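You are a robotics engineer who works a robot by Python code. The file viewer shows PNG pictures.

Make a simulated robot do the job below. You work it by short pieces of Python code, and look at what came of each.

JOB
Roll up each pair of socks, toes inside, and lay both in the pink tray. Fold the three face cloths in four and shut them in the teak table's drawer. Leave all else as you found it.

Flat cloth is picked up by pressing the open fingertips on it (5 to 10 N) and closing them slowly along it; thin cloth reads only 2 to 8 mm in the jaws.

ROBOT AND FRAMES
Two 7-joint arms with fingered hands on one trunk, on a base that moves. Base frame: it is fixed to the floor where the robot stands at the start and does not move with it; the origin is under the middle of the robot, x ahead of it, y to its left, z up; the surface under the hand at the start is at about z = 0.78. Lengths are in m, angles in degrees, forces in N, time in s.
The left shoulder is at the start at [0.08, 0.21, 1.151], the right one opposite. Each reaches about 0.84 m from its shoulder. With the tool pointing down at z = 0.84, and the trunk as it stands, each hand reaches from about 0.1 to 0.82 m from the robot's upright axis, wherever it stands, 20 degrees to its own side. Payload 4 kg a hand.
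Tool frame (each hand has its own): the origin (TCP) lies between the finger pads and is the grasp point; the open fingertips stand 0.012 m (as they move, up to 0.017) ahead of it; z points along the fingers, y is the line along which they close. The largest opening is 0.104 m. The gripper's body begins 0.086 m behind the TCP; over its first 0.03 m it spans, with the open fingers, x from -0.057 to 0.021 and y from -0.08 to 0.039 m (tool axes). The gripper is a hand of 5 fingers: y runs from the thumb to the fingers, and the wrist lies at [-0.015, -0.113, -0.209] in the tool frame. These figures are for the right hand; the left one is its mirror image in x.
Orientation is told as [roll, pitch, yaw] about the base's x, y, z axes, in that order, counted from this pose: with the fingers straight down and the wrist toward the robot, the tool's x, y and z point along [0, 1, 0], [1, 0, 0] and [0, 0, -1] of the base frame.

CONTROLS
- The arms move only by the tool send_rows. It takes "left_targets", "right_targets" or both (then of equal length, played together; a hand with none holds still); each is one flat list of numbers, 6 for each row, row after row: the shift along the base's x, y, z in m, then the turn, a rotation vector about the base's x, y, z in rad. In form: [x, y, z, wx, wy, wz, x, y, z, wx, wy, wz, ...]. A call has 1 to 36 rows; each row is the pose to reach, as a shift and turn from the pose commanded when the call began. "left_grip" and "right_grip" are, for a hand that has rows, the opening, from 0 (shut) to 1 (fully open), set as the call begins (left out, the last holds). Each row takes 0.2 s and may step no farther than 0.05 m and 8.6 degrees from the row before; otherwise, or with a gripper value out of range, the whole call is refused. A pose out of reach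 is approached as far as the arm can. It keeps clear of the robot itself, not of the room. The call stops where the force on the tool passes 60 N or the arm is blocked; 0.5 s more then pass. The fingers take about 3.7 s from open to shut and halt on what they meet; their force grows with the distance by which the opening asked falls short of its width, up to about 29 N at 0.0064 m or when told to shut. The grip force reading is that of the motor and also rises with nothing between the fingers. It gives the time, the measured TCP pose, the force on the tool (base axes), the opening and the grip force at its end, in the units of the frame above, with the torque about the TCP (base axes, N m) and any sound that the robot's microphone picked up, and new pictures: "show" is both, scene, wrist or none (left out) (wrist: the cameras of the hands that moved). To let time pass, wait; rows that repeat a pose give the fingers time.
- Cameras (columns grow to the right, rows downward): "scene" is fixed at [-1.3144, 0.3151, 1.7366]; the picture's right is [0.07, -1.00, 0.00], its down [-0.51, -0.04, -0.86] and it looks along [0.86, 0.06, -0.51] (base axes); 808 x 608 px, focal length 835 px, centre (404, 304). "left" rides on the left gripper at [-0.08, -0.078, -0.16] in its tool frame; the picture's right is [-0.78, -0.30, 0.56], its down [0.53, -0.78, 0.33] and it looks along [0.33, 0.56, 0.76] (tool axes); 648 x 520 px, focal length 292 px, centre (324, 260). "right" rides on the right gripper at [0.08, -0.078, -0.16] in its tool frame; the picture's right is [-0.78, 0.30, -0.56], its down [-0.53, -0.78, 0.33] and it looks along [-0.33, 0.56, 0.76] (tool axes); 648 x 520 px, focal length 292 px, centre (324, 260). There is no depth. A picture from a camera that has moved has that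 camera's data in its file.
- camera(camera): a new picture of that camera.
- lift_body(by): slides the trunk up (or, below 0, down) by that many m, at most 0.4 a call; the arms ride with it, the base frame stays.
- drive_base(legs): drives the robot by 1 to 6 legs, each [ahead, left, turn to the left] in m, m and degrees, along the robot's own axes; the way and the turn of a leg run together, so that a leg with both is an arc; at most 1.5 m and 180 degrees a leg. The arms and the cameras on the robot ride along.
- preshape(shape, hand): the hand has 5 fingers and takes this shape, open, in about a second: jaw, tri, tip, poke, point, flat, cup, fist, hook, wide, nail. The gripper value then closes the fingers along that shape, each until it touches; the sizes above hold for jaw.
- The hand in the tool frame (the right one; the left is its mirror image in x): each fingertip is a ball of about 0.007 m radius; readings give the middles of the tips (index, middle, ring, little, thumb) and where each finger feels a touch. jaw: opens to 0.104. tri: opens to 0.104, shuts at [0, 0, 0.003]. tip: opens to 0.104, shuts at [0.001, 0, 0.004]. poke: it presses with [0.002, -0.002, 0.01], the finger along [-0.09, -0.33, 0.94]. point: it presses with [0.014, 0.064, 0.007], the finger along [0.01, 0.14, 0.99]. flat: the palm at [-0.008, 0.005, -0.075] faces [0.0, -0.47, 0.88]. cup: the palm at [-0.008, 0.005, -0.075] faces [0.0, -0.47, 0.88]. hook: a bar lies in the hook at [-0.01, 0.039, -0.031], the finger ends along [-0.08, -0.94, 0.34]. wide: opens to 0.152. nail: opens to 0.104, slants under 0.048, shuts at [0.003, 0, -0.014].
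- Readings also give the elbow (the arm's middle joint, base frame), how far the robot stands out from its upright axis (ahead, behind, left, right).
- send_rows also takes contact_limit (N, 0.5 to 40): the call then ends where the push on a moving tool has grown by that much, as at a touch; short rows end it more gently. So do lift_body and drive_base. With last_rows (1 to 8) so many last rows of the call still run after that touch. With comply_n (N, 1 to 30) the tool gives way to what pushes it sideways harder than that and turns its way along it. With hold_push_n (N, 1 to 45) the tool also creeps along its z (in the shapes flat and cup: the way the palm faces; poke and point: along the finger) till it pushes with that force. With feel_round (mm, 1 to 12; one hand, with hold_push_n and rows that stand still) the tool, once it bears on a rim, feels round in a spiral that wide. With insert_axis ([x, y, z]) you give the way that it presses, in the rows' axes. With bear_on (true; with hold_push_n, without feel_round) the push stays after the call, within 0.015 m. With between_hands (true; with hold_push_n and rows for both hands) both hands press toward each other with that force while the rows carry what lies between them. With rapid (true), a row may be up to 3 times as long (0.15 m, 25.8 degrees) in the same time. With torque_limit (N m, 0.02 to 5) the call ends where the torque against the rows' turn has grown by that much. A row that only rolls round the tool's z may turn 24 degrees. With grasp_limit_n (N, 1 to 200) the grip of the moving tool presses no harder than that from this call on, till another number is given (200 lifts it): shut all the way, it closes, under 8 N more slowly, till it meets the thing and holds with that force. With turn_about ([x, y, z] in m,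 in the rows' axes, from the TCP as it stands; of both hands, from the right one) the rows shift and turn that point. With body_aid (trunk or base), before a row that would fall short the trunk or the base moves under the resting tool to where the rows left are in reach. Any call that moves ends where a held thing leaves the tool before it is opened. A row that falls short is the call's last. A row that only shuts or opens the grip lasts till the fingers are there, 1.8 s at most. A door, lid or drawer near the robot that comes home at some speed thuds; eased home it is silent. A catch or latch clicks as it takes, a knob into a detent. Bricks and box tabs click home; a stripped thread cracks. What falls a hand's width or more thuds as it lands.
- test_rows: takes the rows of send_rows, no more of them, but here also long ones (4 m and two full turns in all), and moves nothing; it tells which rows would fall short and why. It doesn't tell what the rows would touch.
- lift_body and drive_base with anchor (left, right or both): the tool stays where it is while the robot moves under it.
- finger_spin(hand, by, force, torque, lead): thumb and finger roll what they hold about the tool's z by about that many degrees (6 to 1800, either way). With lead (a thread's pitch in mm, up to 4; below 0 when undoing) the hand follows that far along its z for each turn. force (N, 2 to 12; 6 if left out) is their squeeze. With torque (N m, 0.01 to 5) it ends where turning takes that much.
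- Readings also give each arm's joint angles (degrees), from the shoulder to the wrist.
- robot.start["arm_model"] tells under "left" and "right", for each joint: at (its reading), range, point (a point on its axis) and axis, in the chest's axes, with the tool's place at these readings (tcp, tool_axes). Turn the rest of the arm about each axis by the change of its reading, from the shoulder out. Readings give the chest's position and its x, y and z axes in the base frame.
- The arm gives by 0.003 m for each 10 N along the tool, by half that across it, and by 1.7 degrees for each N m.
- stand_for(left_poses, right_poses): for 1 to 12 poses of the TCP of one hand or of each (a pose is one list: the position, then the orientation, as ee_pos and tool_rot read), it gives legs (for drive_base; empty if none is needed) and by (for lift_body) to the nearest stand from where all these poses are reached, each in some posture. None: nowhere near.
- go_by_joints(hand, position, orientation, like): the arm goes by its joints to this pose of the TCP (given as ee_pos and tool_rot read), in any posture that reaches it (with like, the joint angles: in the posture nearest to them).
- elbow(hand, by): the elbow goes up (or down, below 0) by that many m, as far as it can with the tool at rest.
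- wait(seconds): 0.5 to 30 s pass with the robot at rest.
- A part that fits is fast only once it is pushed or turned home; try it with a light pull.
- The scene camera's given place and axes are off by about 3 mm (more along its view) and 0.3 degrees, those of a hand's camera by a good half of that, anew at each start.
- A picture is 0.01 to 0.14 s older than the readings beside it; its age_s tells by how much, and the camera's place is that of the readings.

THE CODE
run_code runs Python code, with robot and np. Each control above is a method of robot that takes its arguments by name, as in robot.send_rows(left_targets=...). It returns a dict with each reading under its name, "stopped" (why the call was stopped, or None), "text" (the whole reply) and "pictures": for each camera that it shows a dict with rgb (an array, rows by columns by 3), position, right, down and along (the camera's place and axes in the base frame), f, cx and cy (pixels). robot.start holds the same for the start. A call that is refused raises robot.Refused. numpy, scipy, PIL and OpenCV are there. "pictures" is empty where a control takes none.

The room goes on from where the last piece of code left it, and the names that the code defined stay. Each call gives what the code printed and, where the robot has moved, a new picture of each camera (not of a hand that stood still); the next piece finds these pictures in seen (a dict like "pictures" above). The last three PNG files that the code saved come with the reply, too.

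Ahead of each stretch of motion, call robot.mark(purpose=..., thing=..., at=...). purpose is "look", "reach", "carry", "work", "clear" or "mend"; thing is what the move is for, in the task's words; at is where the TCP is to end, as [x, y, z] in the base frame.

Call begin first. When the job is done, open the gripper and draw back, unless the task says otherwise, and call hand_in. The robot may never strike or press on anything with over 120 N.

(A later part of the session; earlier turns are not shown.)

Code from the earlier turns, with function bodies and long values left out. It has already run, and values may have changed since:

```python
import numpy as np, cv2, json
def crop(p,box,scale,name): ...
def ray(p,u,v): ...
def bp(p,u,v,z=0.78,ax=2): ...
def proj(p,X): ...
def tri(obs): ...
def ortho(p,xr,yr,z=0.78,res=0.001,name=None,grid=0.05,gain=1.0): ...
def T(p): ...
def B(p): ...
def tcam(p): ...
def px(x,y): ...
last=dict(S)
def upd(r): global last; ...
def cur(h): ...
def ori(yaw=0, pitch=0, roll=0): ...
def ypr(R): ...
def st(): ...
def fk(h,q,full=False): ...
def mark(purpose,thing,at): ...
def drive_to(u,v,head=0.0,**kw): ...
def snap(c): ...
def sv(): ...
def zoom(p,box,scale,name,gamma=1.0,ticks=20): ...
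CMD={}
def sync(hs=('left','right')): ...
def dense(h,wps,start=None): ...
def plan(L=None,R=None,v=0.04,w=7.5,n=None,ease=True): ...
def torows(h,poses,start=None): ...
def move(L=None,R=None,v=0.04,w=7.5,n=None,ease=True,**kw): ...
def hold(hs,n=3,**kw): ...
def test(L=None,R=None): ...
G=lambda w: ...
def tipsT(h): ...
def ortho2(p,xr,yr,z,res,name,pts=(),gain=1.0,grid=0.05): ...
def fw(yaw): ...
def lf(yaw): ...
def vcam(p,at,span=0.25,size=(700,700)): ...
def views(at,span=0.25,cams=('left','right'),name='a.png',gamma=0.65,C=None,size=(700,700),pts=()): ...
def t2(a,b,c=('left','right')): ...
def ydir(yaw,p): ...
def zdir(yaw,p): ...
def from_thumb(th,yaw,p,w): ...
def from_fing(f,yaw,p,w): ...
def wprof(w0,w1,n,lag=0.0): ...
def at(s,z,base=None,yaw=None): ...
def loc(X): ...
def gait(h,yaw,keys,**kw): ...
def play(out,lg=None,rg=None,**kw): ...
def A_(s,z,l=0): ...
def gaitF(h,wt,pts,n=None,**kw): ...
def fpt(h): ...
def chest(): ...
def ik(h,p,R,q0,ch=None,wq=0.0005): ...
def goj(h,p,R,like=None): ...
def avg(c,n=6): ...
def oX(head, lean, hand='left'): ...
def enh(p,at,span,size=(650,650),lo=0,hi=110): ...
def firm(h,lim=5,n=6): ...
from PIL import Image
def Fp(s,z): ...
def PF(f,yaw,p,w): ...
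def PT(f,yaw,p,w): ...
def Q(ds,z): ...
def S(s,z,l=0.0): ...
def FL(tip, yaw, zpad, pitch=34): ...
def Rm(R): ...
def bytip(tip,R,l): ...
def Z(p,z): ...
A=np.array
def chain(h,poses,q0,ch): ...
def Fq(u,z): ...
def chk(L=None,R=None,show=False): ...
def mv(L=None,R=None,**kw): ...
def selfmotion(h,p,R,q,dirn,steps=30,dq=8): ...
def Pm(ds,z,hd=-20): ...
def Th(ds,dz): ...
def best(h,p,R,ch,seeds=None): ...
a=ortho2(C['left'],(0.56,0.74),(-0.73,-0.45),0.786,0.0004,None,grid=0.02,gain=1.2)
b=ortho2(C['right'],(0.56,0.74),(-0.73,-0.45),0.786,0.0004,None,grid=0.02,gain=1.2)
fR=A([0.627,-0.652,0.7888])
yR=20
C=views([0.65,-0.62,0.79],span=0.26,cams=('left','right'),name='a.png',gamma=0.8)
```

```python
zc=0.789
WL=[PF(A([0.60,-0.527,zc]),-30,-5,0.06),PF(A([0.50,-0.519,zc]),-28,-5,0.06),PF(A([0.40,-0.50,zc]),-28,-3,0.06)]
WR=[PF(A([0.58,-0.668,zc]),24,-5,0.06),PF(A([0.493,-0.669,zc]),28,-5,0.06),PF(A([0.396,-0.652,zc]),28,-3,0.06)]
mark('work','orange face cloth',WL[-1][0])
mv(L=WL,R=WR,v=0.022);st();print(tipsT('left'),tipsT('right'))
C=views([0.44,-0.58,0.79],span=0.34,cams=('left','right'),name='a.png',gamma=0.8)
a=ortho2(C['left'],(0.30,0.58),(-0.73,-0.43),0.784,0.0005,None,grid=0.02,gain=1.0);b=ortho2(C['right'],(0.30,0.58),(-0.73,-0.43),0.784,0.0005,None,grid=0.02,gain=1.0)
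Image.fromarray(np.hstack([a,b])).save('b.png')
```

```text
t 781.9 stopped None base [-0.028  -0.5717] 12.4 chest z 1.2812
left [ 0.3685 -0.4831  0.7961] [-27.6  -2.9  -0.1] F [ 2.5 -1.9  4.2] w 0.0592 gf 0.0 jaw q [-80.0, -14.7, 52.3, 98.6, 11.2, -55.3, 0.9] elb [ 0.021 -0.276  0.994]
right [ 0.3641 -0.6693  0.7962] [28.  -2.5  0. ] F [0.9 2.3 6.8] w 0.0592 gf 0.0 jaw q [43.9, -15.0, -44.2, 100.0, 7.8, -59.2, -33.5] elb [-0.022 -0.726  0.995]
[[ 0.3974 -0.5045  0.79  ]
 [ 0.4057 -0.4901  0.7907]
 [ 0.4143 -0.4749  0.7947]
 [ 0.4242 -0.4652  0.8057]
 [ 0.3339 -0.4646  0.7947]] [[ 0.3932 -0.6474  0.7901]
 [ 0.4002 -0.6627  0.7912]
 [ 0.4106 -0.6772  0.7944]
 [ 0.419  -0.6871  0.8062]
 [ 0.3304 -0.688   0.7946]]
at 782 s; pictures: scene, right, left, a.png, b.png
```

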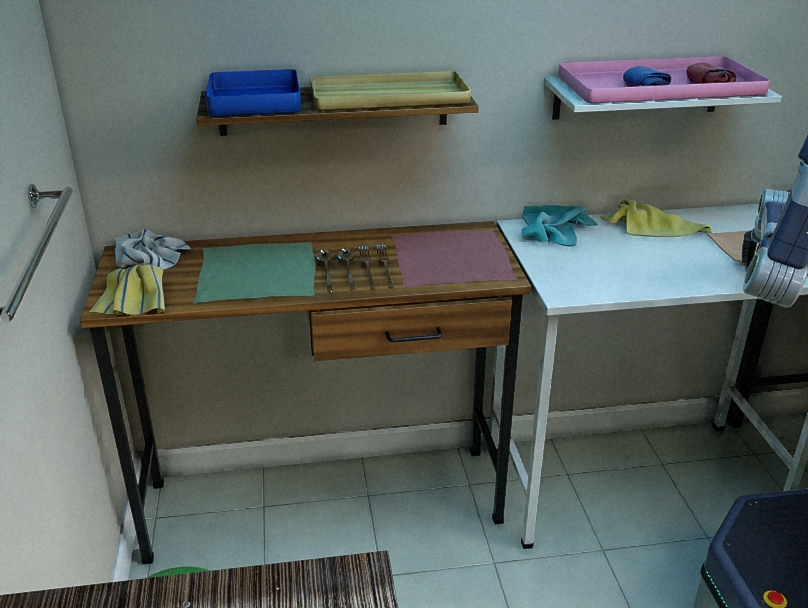

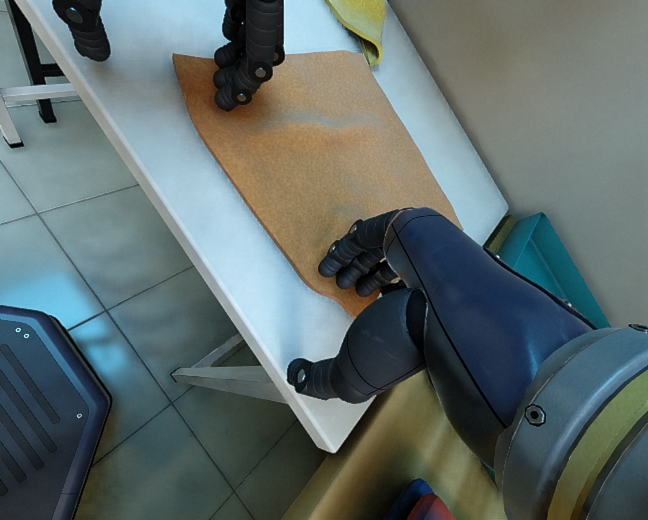

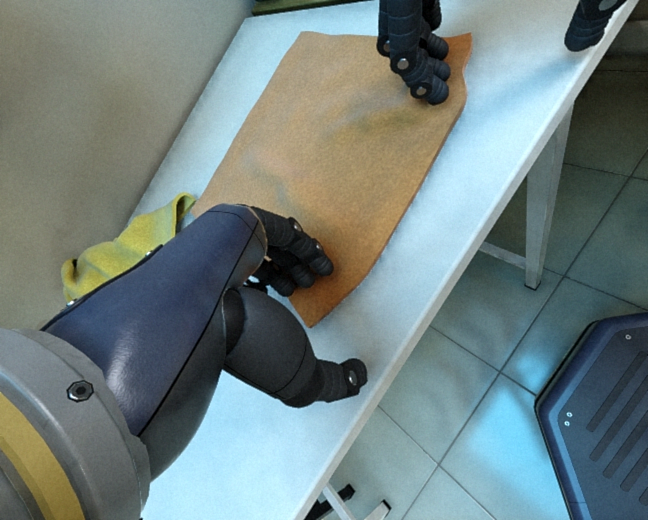

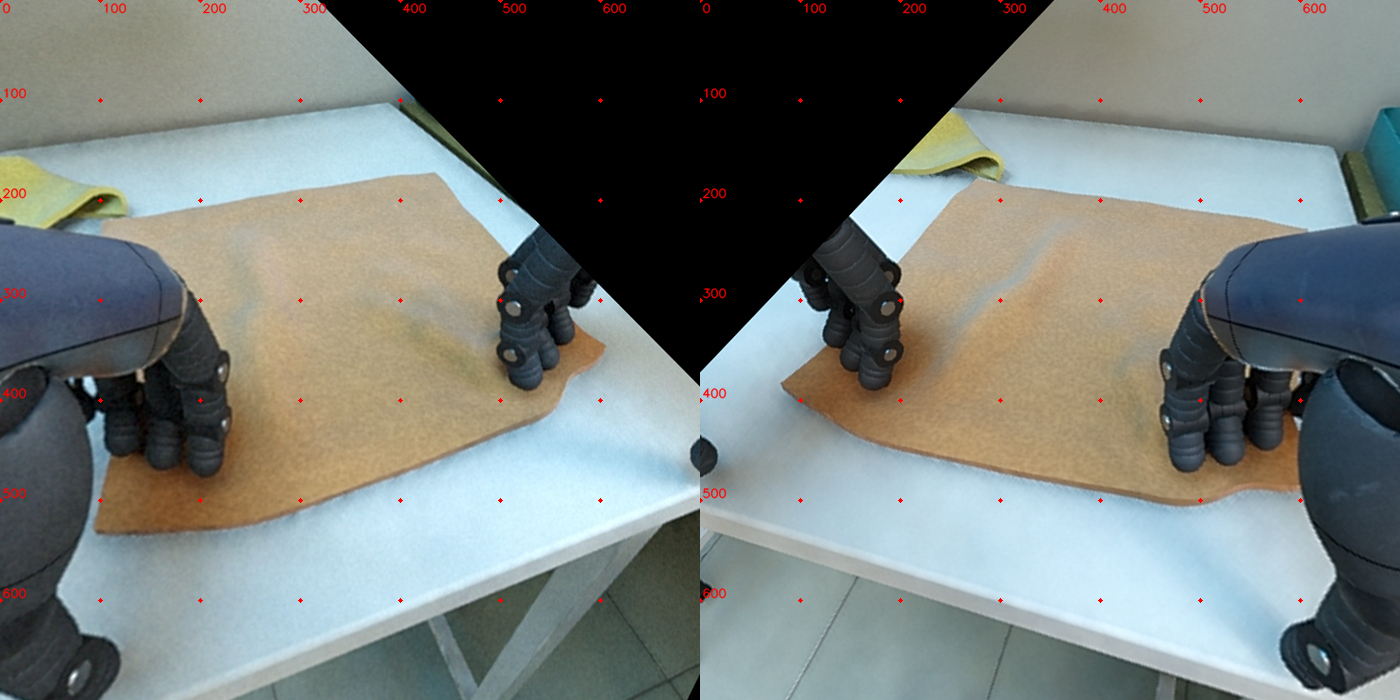

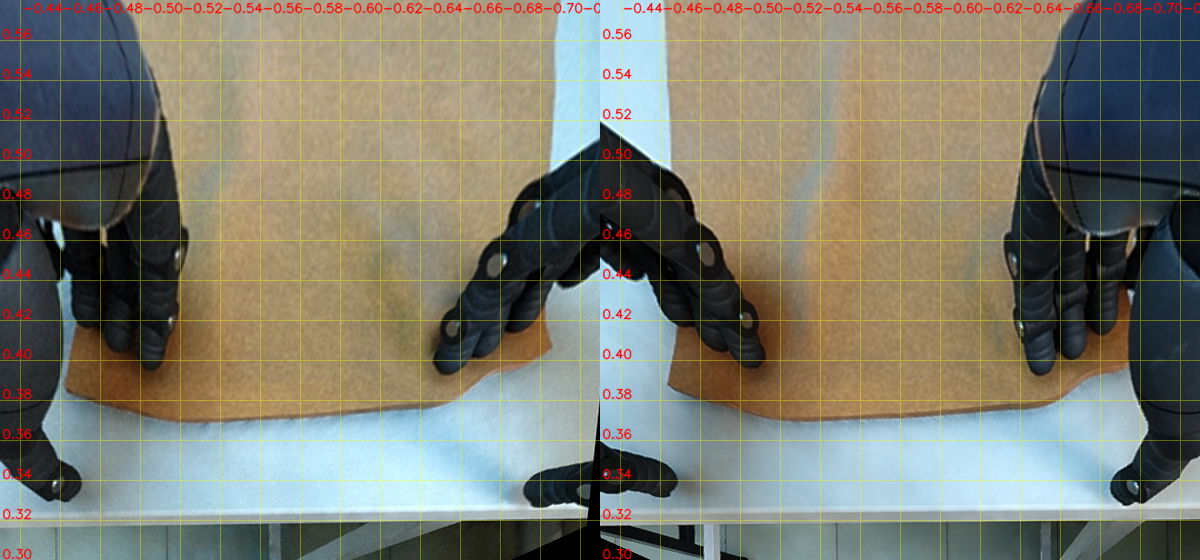

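```python
WL=[PF(A([0.40,-0.499,0.803]),-27,-3,0.06),PF(A([0.398,-0.494,0.812]),-22,0,0.06)]
WR=[PF(A([0.396,-0.654,0.803]),27,-3,0.06),PF(A([0.40,-0.678,0.812]),22,0,0.06)]
mark('reach','orange face cloth',WL[-1][0])
mv(L=WL,R=WR,v=0.012);st()
C={c:avg(c,2) for c in ('left','right')}
a=ortho2(C['left'],(0.30,0.66),(-0.74,-0.42),0.783,0.0005,None,grid=0.02,gain=1.0);b=ortho2(C['right'],(0.30,0.66),(-0.74,-0.42),0.783,0.0005,None,grid=0.02,gain=1.0)
Image.fromarray(np.hstack([a,b])).save('b.png')
```

```text
t 783.6 stopped None base [-0.028  -0.5717] 12.4 chest z 1.281
left [ 0.3635 -0.4797  0.8152] [-21.8  -0.2   0.1] F [ 1.1 -0.7 -1.8] w 0.0594 gf 0.0 jaw q [-76.5, -18.1, 45.4, 104.0, 4.7, -55.0, 13.3] elb [ 0.014 -0.259  1.   ]
right [ 0.3649 -0.6923  0.8151] [22.1 -0.1 -0.1] F [-1.   4.3  1.7] w 0.0613 gf 0.1 jaw q [46.5, -18.8, -41.1, 105.0, 7.6, -58.8, -34.6] elb [-0.033 -0.708  1.002]
at 784 s; pictures: scene, right, left, b.png
```

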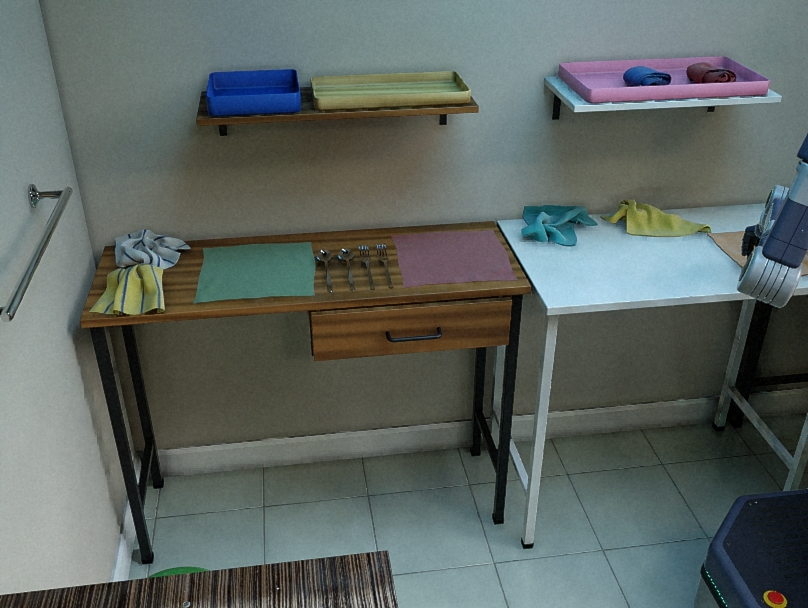

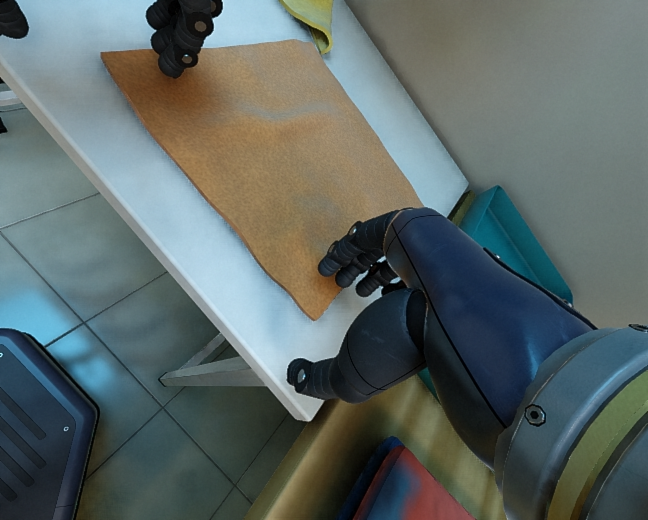

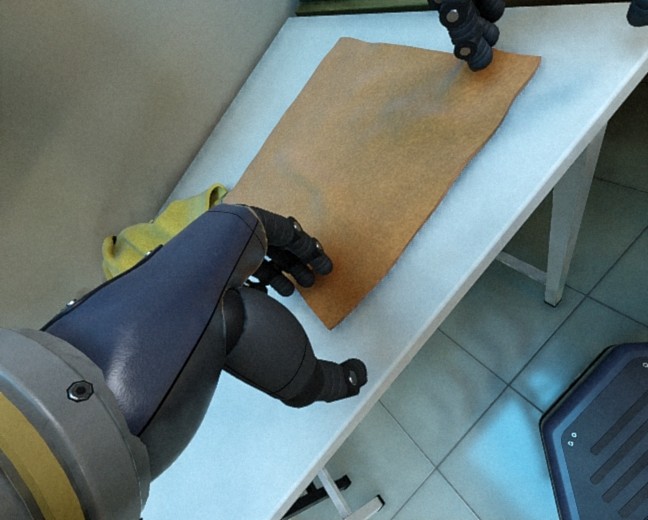

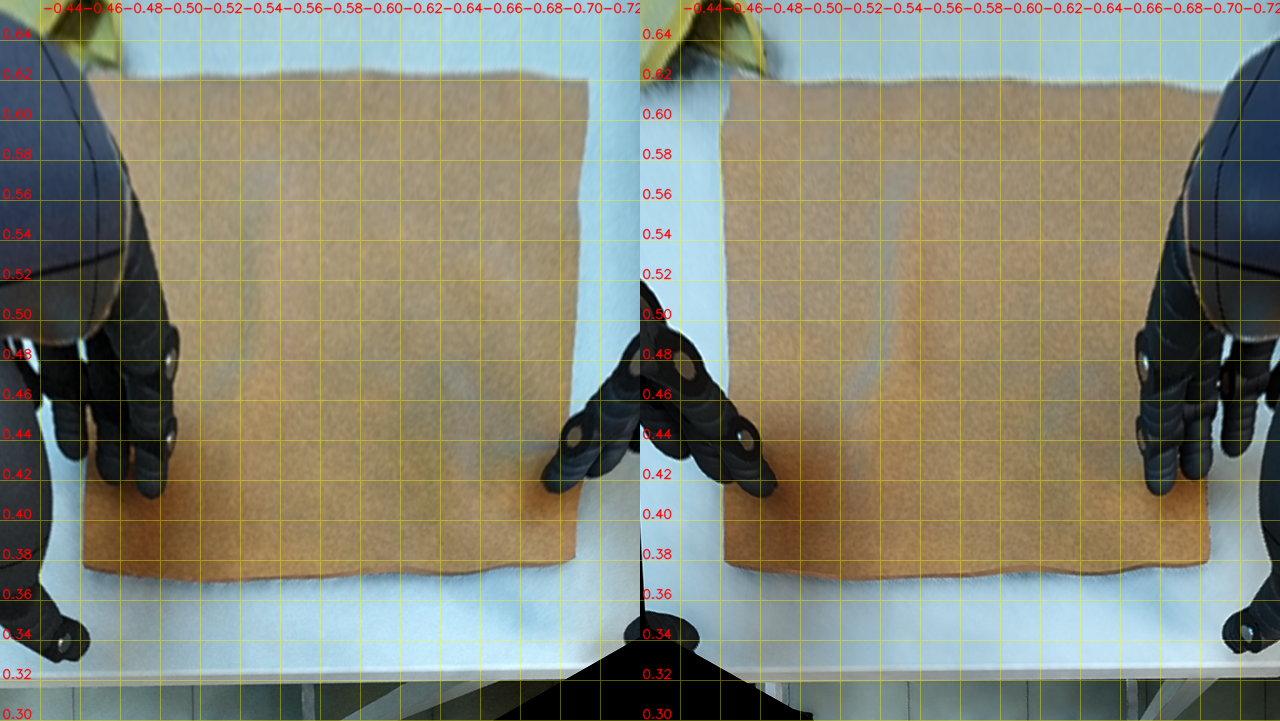

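```python
def rowsG(h,wt,pts,kind,n=None):
    """pts: (xyz,pitch,yaw) of the fingers ('f') or the thumb ('t') while the jaw goes to wt"""
    w0=last[h+'_width'];p,R=CMD[h];y0,pit0,_=ypr(R)
    a0=p+(w0/2+0.0075)*ydir(y0,pit0)+0.004*zdir(y0,pit0) if kind=='f' else p-(w0/2+0.0075)*ydir(y0,pit0)+0.003*zdir(y0,pit0)
    F=np.array([a0]+[q[0] for q in pts]);PI=np.array([pit0]+[q[1] for q in pts]);YA=np.array([y0]+[q[2] for q in pts])
    n=n or int(np.ceil(max(abs(wt-w0)/0.0056+0.5,len(pts)*np.hypot(np.diff(PI),np.diff(YA)).max()/7.0,len(pts)*np.linalg.norm(np.diff(F,axis=0),axis=1).max()/0.012,2)))
    k=np.linspace(0,1,len(PI));s=np.arange(1,n+1)/n;ws=wprof(w0,wt,n,0.05)
    f=np.stack([np.interp(s,k,F[:,j]) for j in range(3)],1);pi=np.interp(s,k,PI);ya=np.interp(s,k,YA)
    fn=from_fing if kind=='f' else from_thumb
    return [(fn(f[i],ya[i],pi[i],ws[i]),ori(ya[i],pi[i])) for i in range(n)]
def gait2(wt,L,R,kind,**kw):
    n=max(len(rowsG('left',wt,L,kind)),len(rowsG('right',wt,R,kind)))
    return play({'left':rowsG('left',wt,L,kind,n),'right':rowsG('right',wt,R,kind,n)},lg=G(wt),rg=G(wt),**kw)
def tpt(h):
    w0=last[h+'_width'];p,R=CMD[h];y0,pit0,_=ypr(R);return p-(w0/2+0.0075)*ydir(y0,pit0)+0.003*zdir(y0,pit0)
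def top(C,ur,vr,z=0.783,res=0.0005,name='b.png',gain=1.0):
    Image.fromarray(np.hstack([ortho2(C[c],ur,vr,z,res,None,grid=0.02,gain=gain) for c in C])).save(name)
zc=0.7892;Y=22
fL=A([0.402,-0.491,zc]);fR=A([0.404,-0.677,zc]);eL=A([0.326,-0.473,zc]);eR=A([0.328,-0.659,zc])
def lerp(a,b,k): return a+(b-a)*k
WL=[PF(fL,-Y,0,0.06)];WR=[PF(fR,Y,0,0.06)]
WL2=[PF(lerp(fL,eL,k),-Y,p,0.06) for k,p in [(0.2,2),(0.5,22),(0.78,40),(1,50)]];WR2=[PF(lerp(fR,eR,k),Y,p,0.06) for k,p in [(0.2,2),(0.5,22),(0.78,40),(1,50)]]
chk(WL+WL2,WR+WR2)
move(L=WL,R=WR,v=0.01);st()
mark('work','orange face cloth',WL2[-1][0])
move(L=WL2,R=WR2,v=0.013);st();print(tipsT('left'),tipsT('right'))
C=views([0.33,-0.565,0.78],span=0.30,cams=('left','right'),name='a.png',gamma=0.8)
```

```text
t 784.8 stopped None base [-0.028  -0.5717] 12.4 chest z 1.2812
left [ 0.3668 -0.4775  0.7941] [-21.8   0.1   0.1] F [-0.9 -1.2  4.7] w 0.059 gf 0.1 jaw q [-76.1, -17.9, 45.0, 99.7, 4.7, -50.4, 12.8] elb [ 0.012 -0.261  1.   ]
right [ 0.3693 -0.6911  0.7943] [22.2  0.2 -0.2] F [-1.1  3.3  7.1] w 0.0609 gf 0.0 jaw q [46.2, -17.9, -40.7, 100.5, 8.8, -54.7, -35.3] elb [-0.03  -0.712  1.   ]
  > the right wrist leant on something, up to 54 N | hardest press of base, trunk or arm so far: 54 N | stops so far: 1 | stopped in row 11 (right hand): the arm was blocked (hand on something outside); the commanded pose is now the measured one
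t 790.0 stopped stopped in row 11 (right hand): the arm was blocked (hand on something outside); the commanded pose is now the measured one base [-0.0284 -0.5702] 12.6 chest z 1.2811
left [ 0.3008 -0.4632  0.7652] [-22.1  49.8   0.3] F [-2.4 -1.5  1.9] w 0.0596 gf 0.1 jaw q [5.7, -30.4, -1.4, 69.8, -34.4, 52.1, 20.3] elb [-0.115 -0.376  1.032]
right [ 0.3059 -0.6705  0.7828] [21.4 50.4  0.1] F [ 0.3  5.3 -0.8] w 0.0605 gf 0.1 jaw q [-50.4, -32.8, 5.2, 74.2, 33.1, 49.5, -18.7] elb [-0.061 -0.917  1.04 ]
[[ 0.3233 -0.4798  0.7907]
 [ 0.3301 -0.4629  0.7907]
 [ 0.333  -0.4455  0.7937]
 [ 0.3323 -0.431   0.8039]
 [ 0.2799 -0.4543  0.7331]] [[ 0.3277 -0.6559  0.8085]
 [ 0.3346 -0.6712  0.8089]
 [ 0.3387 -0.6886  0.8115]
 [ 0.3362 -0.7032  0.8208]
 [ 0.2857 -0.6792  0.7511]]
at 790 s; hardest press of base, trunk or arm so far: 54 N; pictures: scene, right, left, a.png
```

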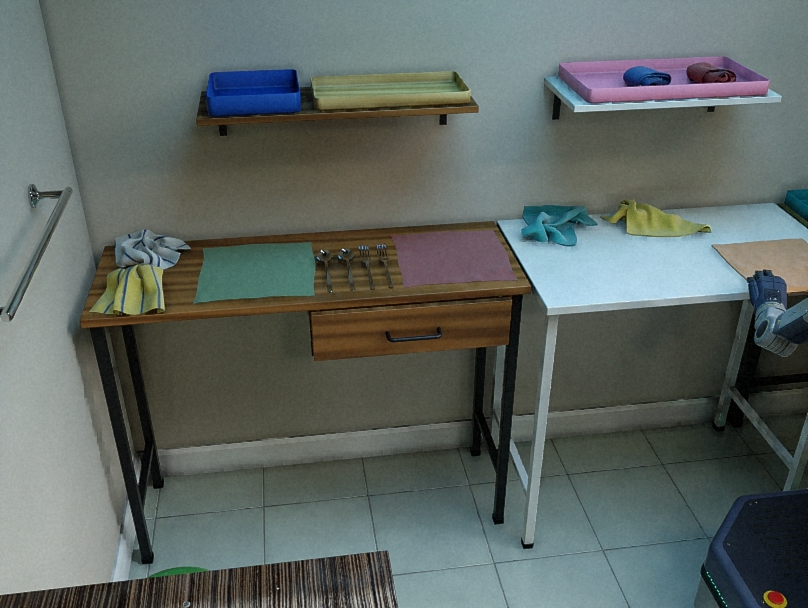

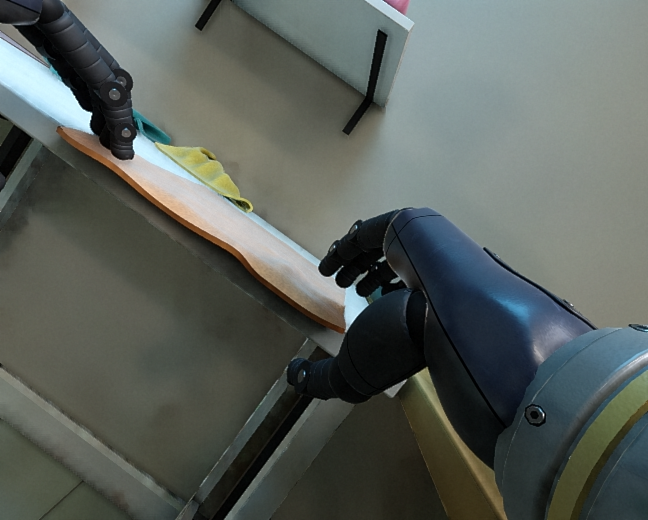

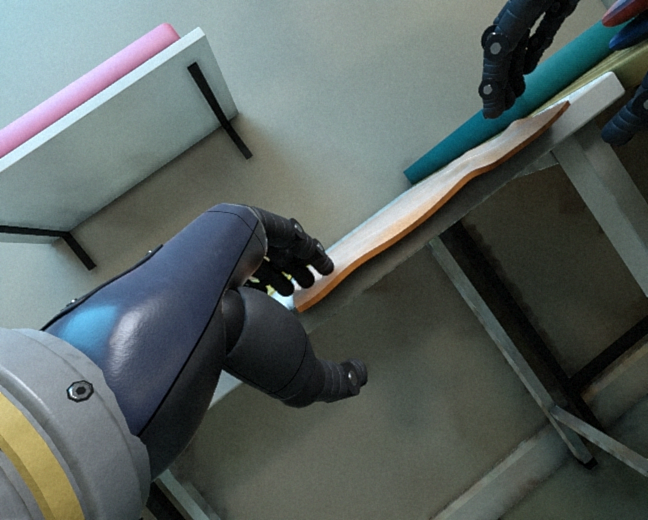

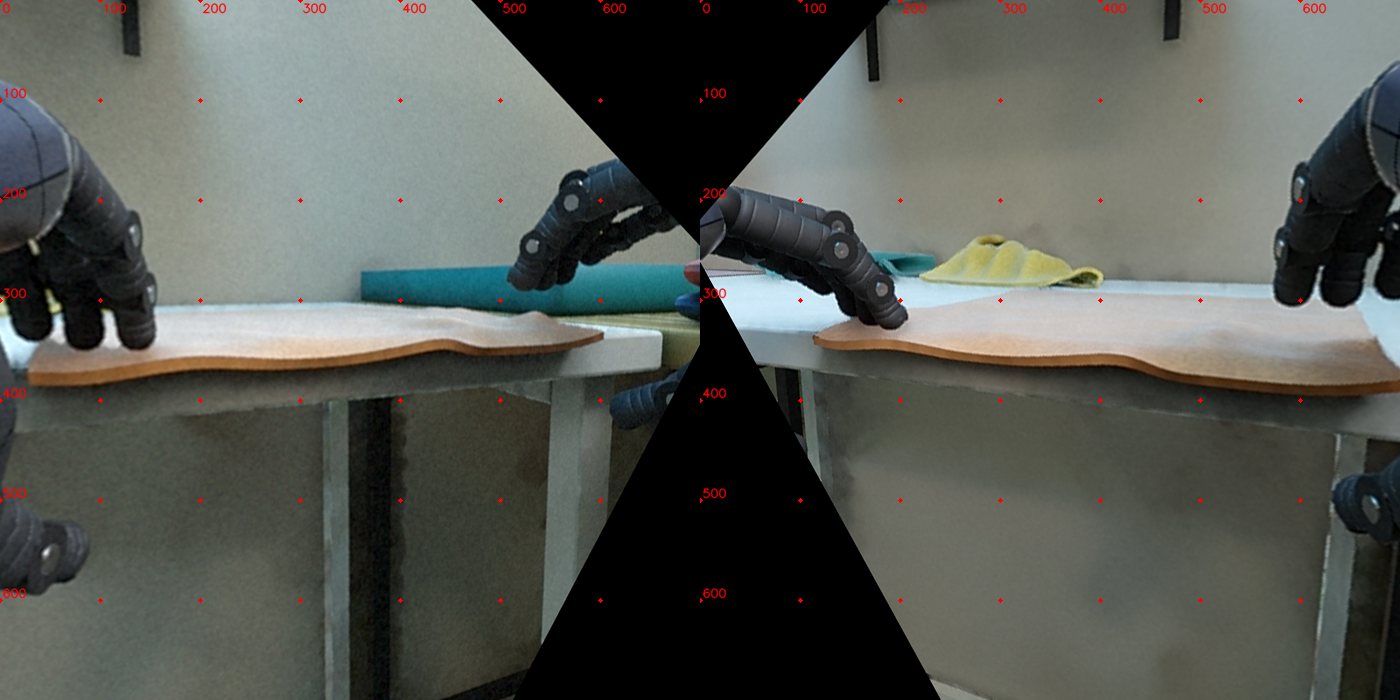

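```python
sync()
mark('mend','orange face cloth',[0.30,-0.52,0.78])
mv(R=[PF(A([0.33,-0.657,0.815]),Y,34,0.06),PF(A([0.33,-0.657,0.806]),Y,20,0.06),PF(A([0.33,-0.657,zc]),Y,18,0.06)],v=0.012);st()
C={c:avg(c,2) for c in ('left','right')}
Image.fromarray(np.hstack([C['left']['rgb'],C['right']['rgb']])).save('a.png')
```

```text
> hardest press of base, trunk or arm so far: 54 N | stops so far: 1
t 792.0 stopped None base [-0.0284 -0.5704] 12.6 chest z 1.2813
left [ 0.3007 -0.4631  0.765 ] [-22.1  49.8   0.2] F [-2.  -1.2  0.8] w 0.0598 gf 0.0 jaw q [5.7, -30.3, -1.4, 69.7, -34.4, 52.1, 20.3] elb [-0.115 -0.376  1.032]
right [ 0.2958 -0.6705  0.7823] [21.8 17.9 -0. ] F [-0.3  2.5  3.1] w 0.0607 gf 0.1 jaw q [-6.6, -35.6, -4.4, 101.8, 33.3, -14.5, -41.2] elb [-0.136 -0.804  1.049]
at 792 s; hardest press of base, trunk or arm so far: 54 N; pictures: scene, right, a.png
```

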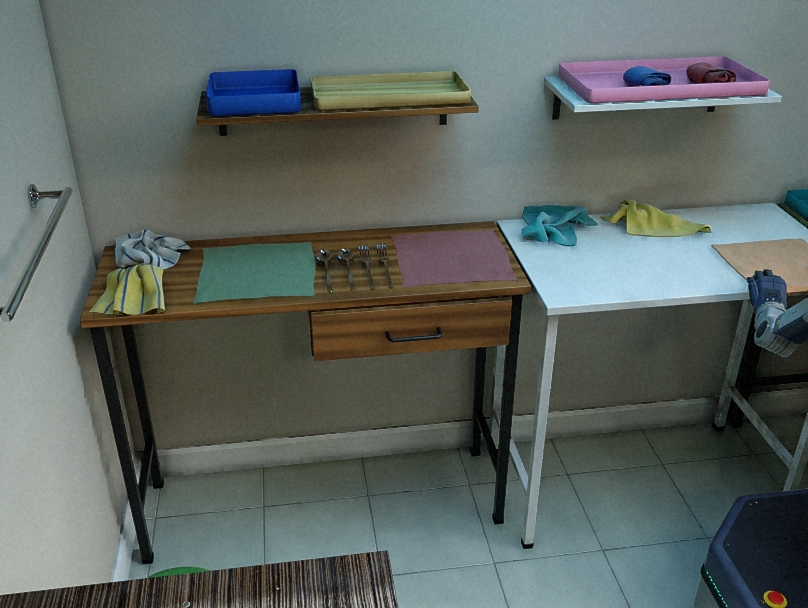

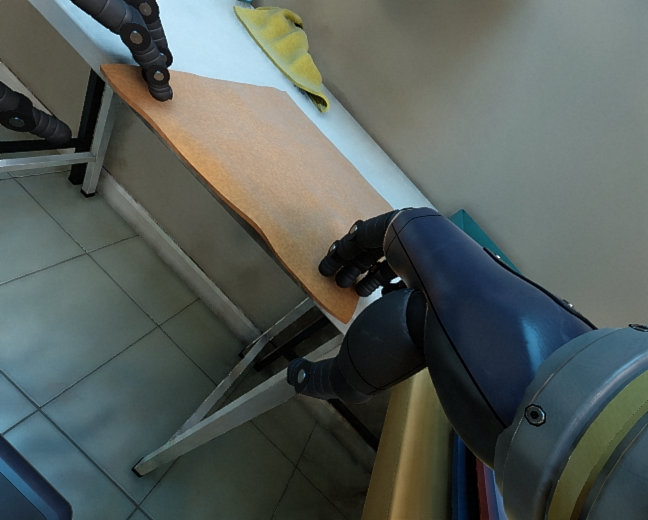

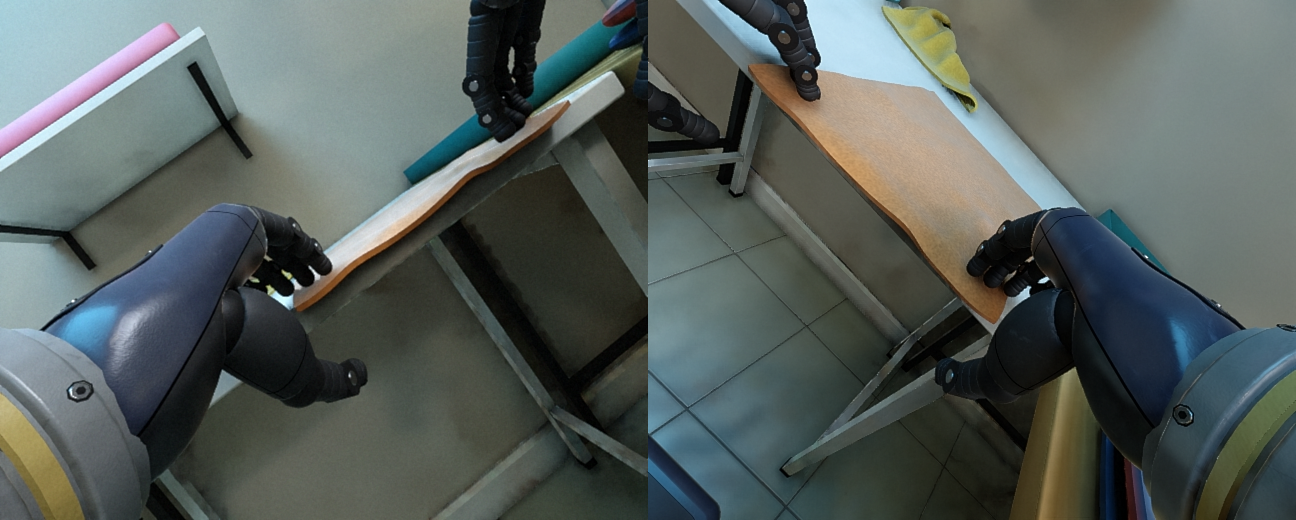

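```python
r=drive_to(-0.024,-0.43);sync();st();print(r['stopped'],tipsT('left')[:2],tipsT('right')[:2])
C={c:avg(c,2) for c in ('left','right')}
Image.fromarray(np.hstack([C['left']['rgb'],C['right']['rgb']])).save('a.png')
ortho2(C['right'],(0.28,0.60),(-0.60,-0.27),0.783,0.0005,'b.png',grid=0.02);
```

```text
t 793.9 stopped None base [-0.0222 -0.4301] 12.3 chest z 1.2812
left [ 0.3055 -0.3252  0.7651] [-22.4  49.9   0.2] F [-1.2 -1.9  0.6] w 0.0594 gf 0.1 jaw q [5.7, -30.3, -1.4, 69.7, -34.4, 52.1, 20.3] elb [-0.11  -0.237  1.032]
right [ 0.2997 -0.5329  0.782 ] [21.6 18.  -0.1] F [0.3 1.5 2.9] w 0.0607 gf 0.1 jaw q [-6.8, -35.6, -4.3, 101.7, 33.4, -14.3, -41.2] elb [-0.133 -0.665  1.049]
None [[ 0.3278 -0.3413  0.7899]
 [ 0.3353 -0.3244  0.791 ]] [[ 0.3306 -0.5146  0.7899]
 [ 0.3374 -0.5303  0.7907]]
at 794 s; hardest press of base, trunk or arm so far: 54 N; pictures: scene, right, left, a.png, b.png
```

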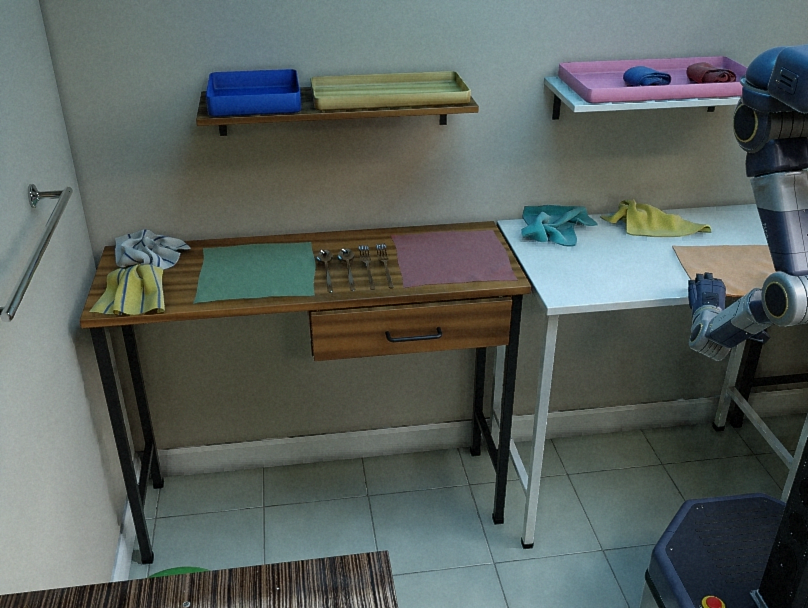

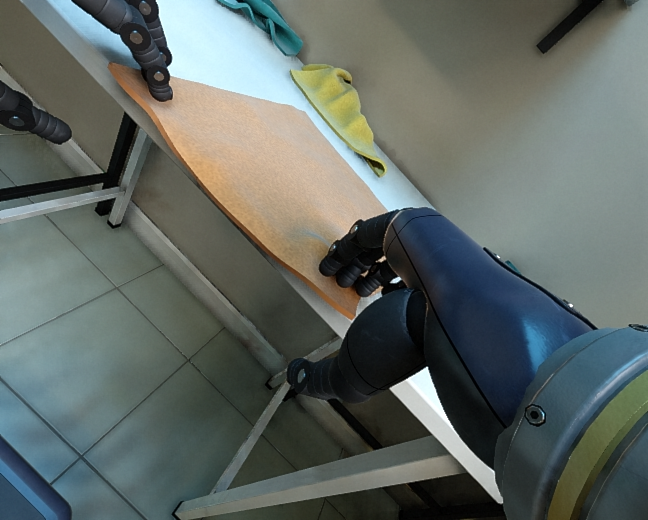

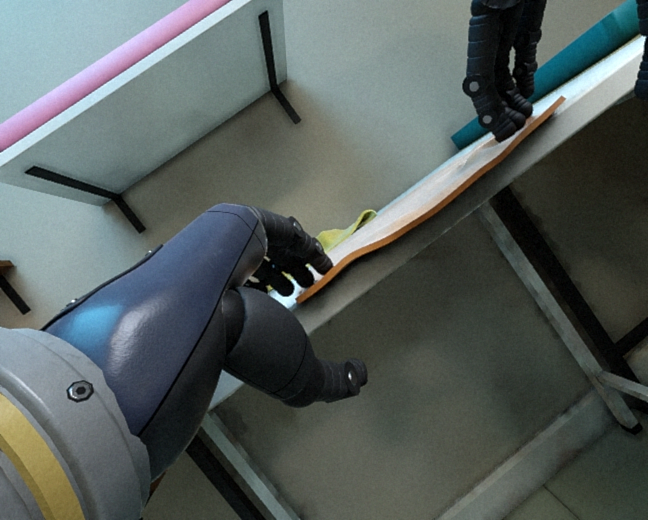

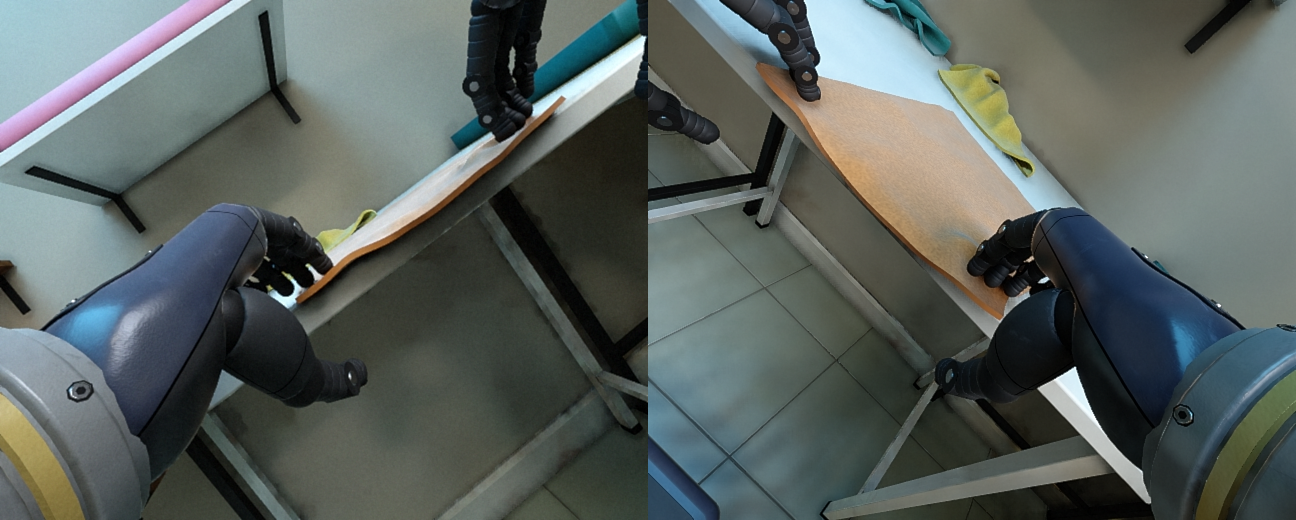

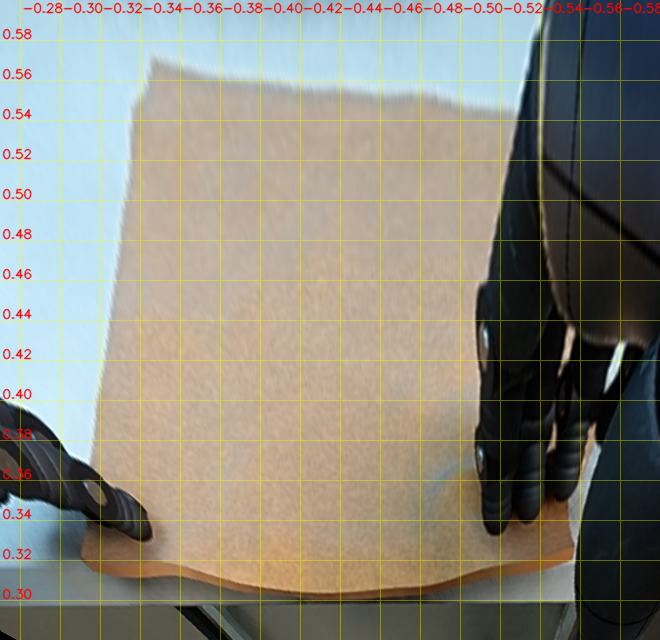

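```python
fl=fpt('left');fr=fpt('right')
mv(L=[PF(Z(fl,0.80),-Y,44,0.06),PF(A([0.345,-0.338,0.808]),-Y,26,0.06)],R=[PF(Z(fr,0.80),Y,20,0.06),PF(A([0.346,-0.521,0.808]),Y,26,0.06)],v=0.012);st()
C={c:avg(c,2) for c in ('left','right')}
top(C,(0.28,0.60),(-0.60,-0.27))
```

```text
> hardest press of base, trunk or arm so far: 54 N | stops so far: 1
t 796.5 stopped None base [-0.0221 -0.43  ] 12.3 chest z 1.2812
left [ 0.3137 -0.3245  0.7951] [-21.8  26.    0. ] F [-0.5 -1.1 -1.5] w 0.0596 gf 0.1 jaw q [-26.6, -36.5, 4.4, 99.4, -43.8, -0.1, 46.7] elb [-0.117 -0.135  1.052]
right [ 0.314  -0.5338  0.7946] [22.  25.9  0. ] F [-1.1  3.4  1.2] w 0.0603 gf 0.0 jaw q [-25.9, -36.0, 3.7, 99.2, 43.1, -0.4, -40.8] elb [-0.117 -0.724  1.05 ]
at 796 s; hardest press of base, trunk or arm so far: 54 N; pictures: scene, right, left, b.png
```

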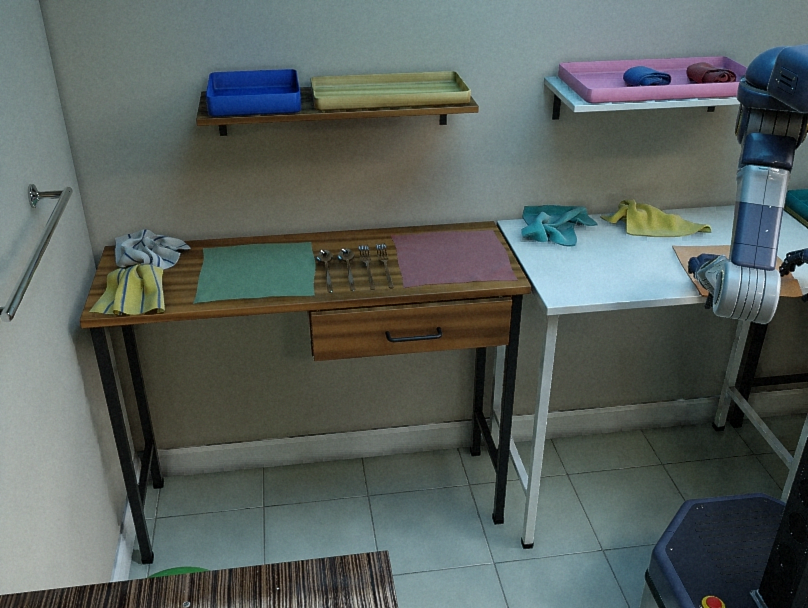

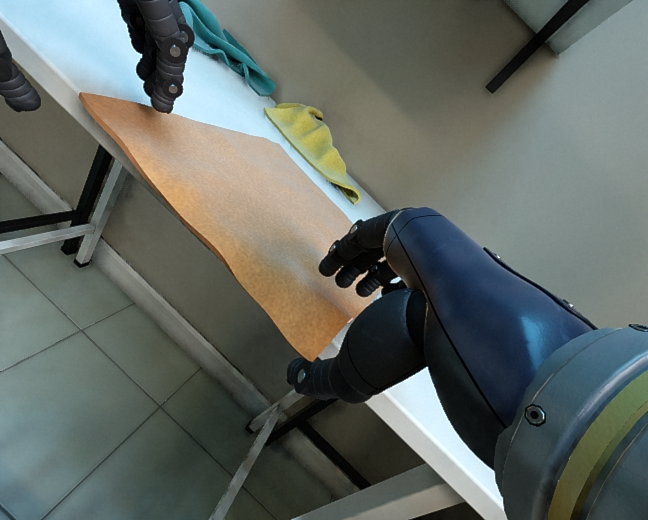

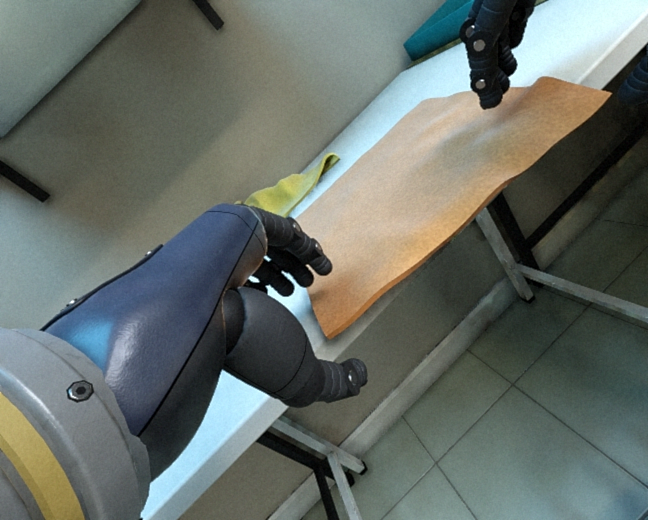

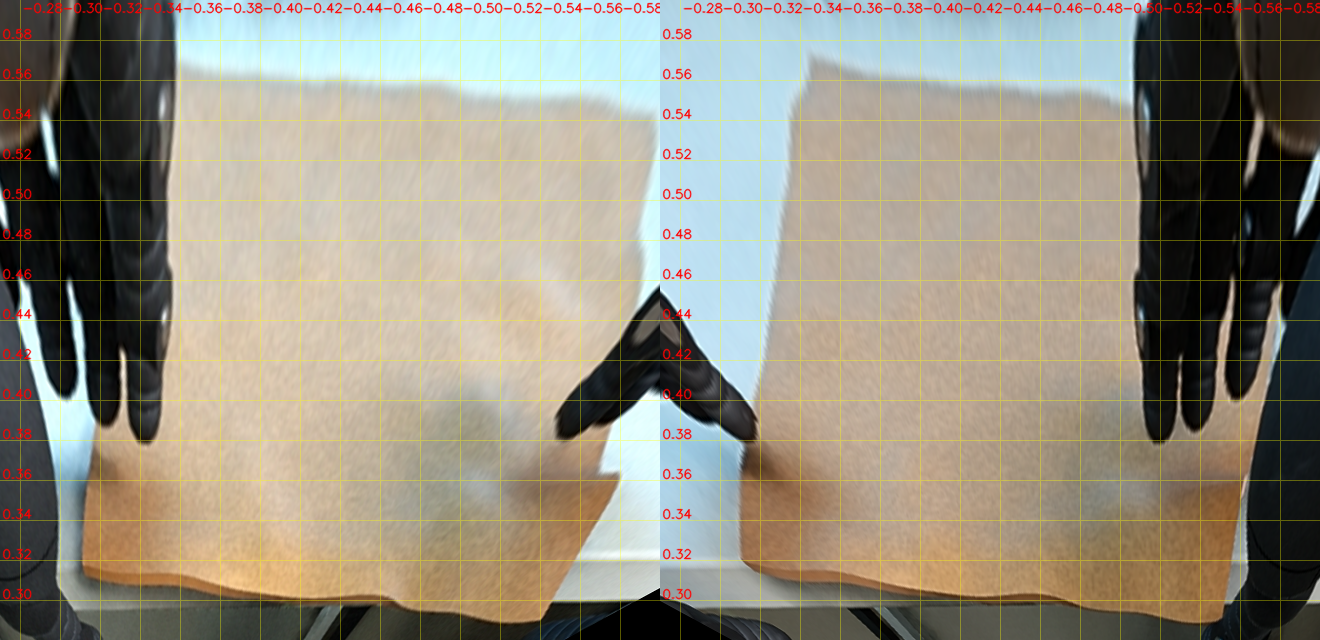

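```python
zc=0.7888
fL=A([0.343,-0.343,zc]);fR=A([0.330,-0.522,zc]);eL=A([0.325,-0.341,zc]);eR=A([0.327,-0.522,zc])
mark('reach','orange face cloth',[0.312,-0.336,0.787])
mv(L=[PF(fL,-Y,30,0.06)],R=[PF(fR,Y,30,0.06)],v=0.01)
mv(L=[PF(lerp(fL,eL,0.6),-Y,41,0.06),PF(eL,-Y,50,0.06)],R=[PF(lerp(fR,eR,0.6),Y,41,0.06),PF(eR,Y,50,0.06)],v=0.01,w=6);st()
def closepts(e,y): return [(e-0.001*fw(y),51,y),(e-0.002*fw(y)+A([0,0,0.0005]),52,y),(e-0.003*fw(y)+A([0,0,0.002]),53,y),(e-0.004*fw(y)+A([0,0,0.004]),54,y)]
if not last['stopped']:
    gait2(0.0,closepts(eL,-Y),closepts(eR,Y),'f',grasp_limit_n=12);firm('left');firm('right');st()
C=views([0.33,-0.43,0.78],span=0.30,cams=('left','right'),name='a.png',gamma=0.8)
```

```text
> hardest press of base, trunk or arm so far: 54 N | stops so far: 1
  > hardest press of base, trunk or arm so far: 54 N | stops so far: 1
t 799.7 stopped None base [-0.0221 -0.43  ] 12.3 chest z 1.2811
left [ 0.3018 -0.3313  0.7641] [-21.9  50.4   0. ] F [-1.3 -2.2  2.7] w 0.0603 gf 0.1 jaw q [9.4, -30.6, -3.1, 68.8, -36.1, 53.8, 20.1] elb [-0.111 -0.247  1.033]
right [ 0.3024 -0.5318  0.7631] [21.9 50.3  0.2] F [0.1 3.2 6.6] w 0.0596 gf 0.1 jaw q [-54.9, -31.0, 5.2, 68.7, 35.7, 53.6, -18.5] elb [-0.043 -0.78   1.034]
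  > hardest press of base, trunk or arm so far: 54 N | stops so far: 1
left grip 6.1 0.0 [[-0.0061, 0.0056, 0.005], [0.0113, 0.0054, 0.0064], [0.027, 0.0009, -0.0004], [0.0411, 0.0024, -0.0122], [-0.0002, -0.0098, 0.0043]]
right grip 12.2 0.0 [[0.0066, 0.0035, 0.004], [-0.0122, 0.006, 0.0054], [-0.028, 0.0014, -0.0001], [-0.0417, 0.0008, -0.0128], [0.0009, -0.0126, 0.0046]]
t 803.0 stopped None base [-0.0221 -0.43  ] 12.3 chest z 1.2811
left [ 0.3155 -0.3369  0.7894] [-21.5  53.9  -0.3] F [-3.3 -1.9  1.2] w 0.0 gf 6.1 jaw q [9.7, -30.7, -4.6, 71.8, -34.7, 54.1, 20.2] elb [-0.111 -0.248  1.033]
right [ 0.3172 -0.5261  0.789 ] [21.8 54.   0.3] F [0.5 7.1 2.9] w 0.0 gf 12.2 jaw q [-54.9, -31.0, 6.6, 71.6, 34.3, 53.9, -18.4] elb [-0.043 -0.78   1.034]
at 803 s; hardest press of base, trunk or arm so far: 54 N; pictures: scene, right, left, a.png
```

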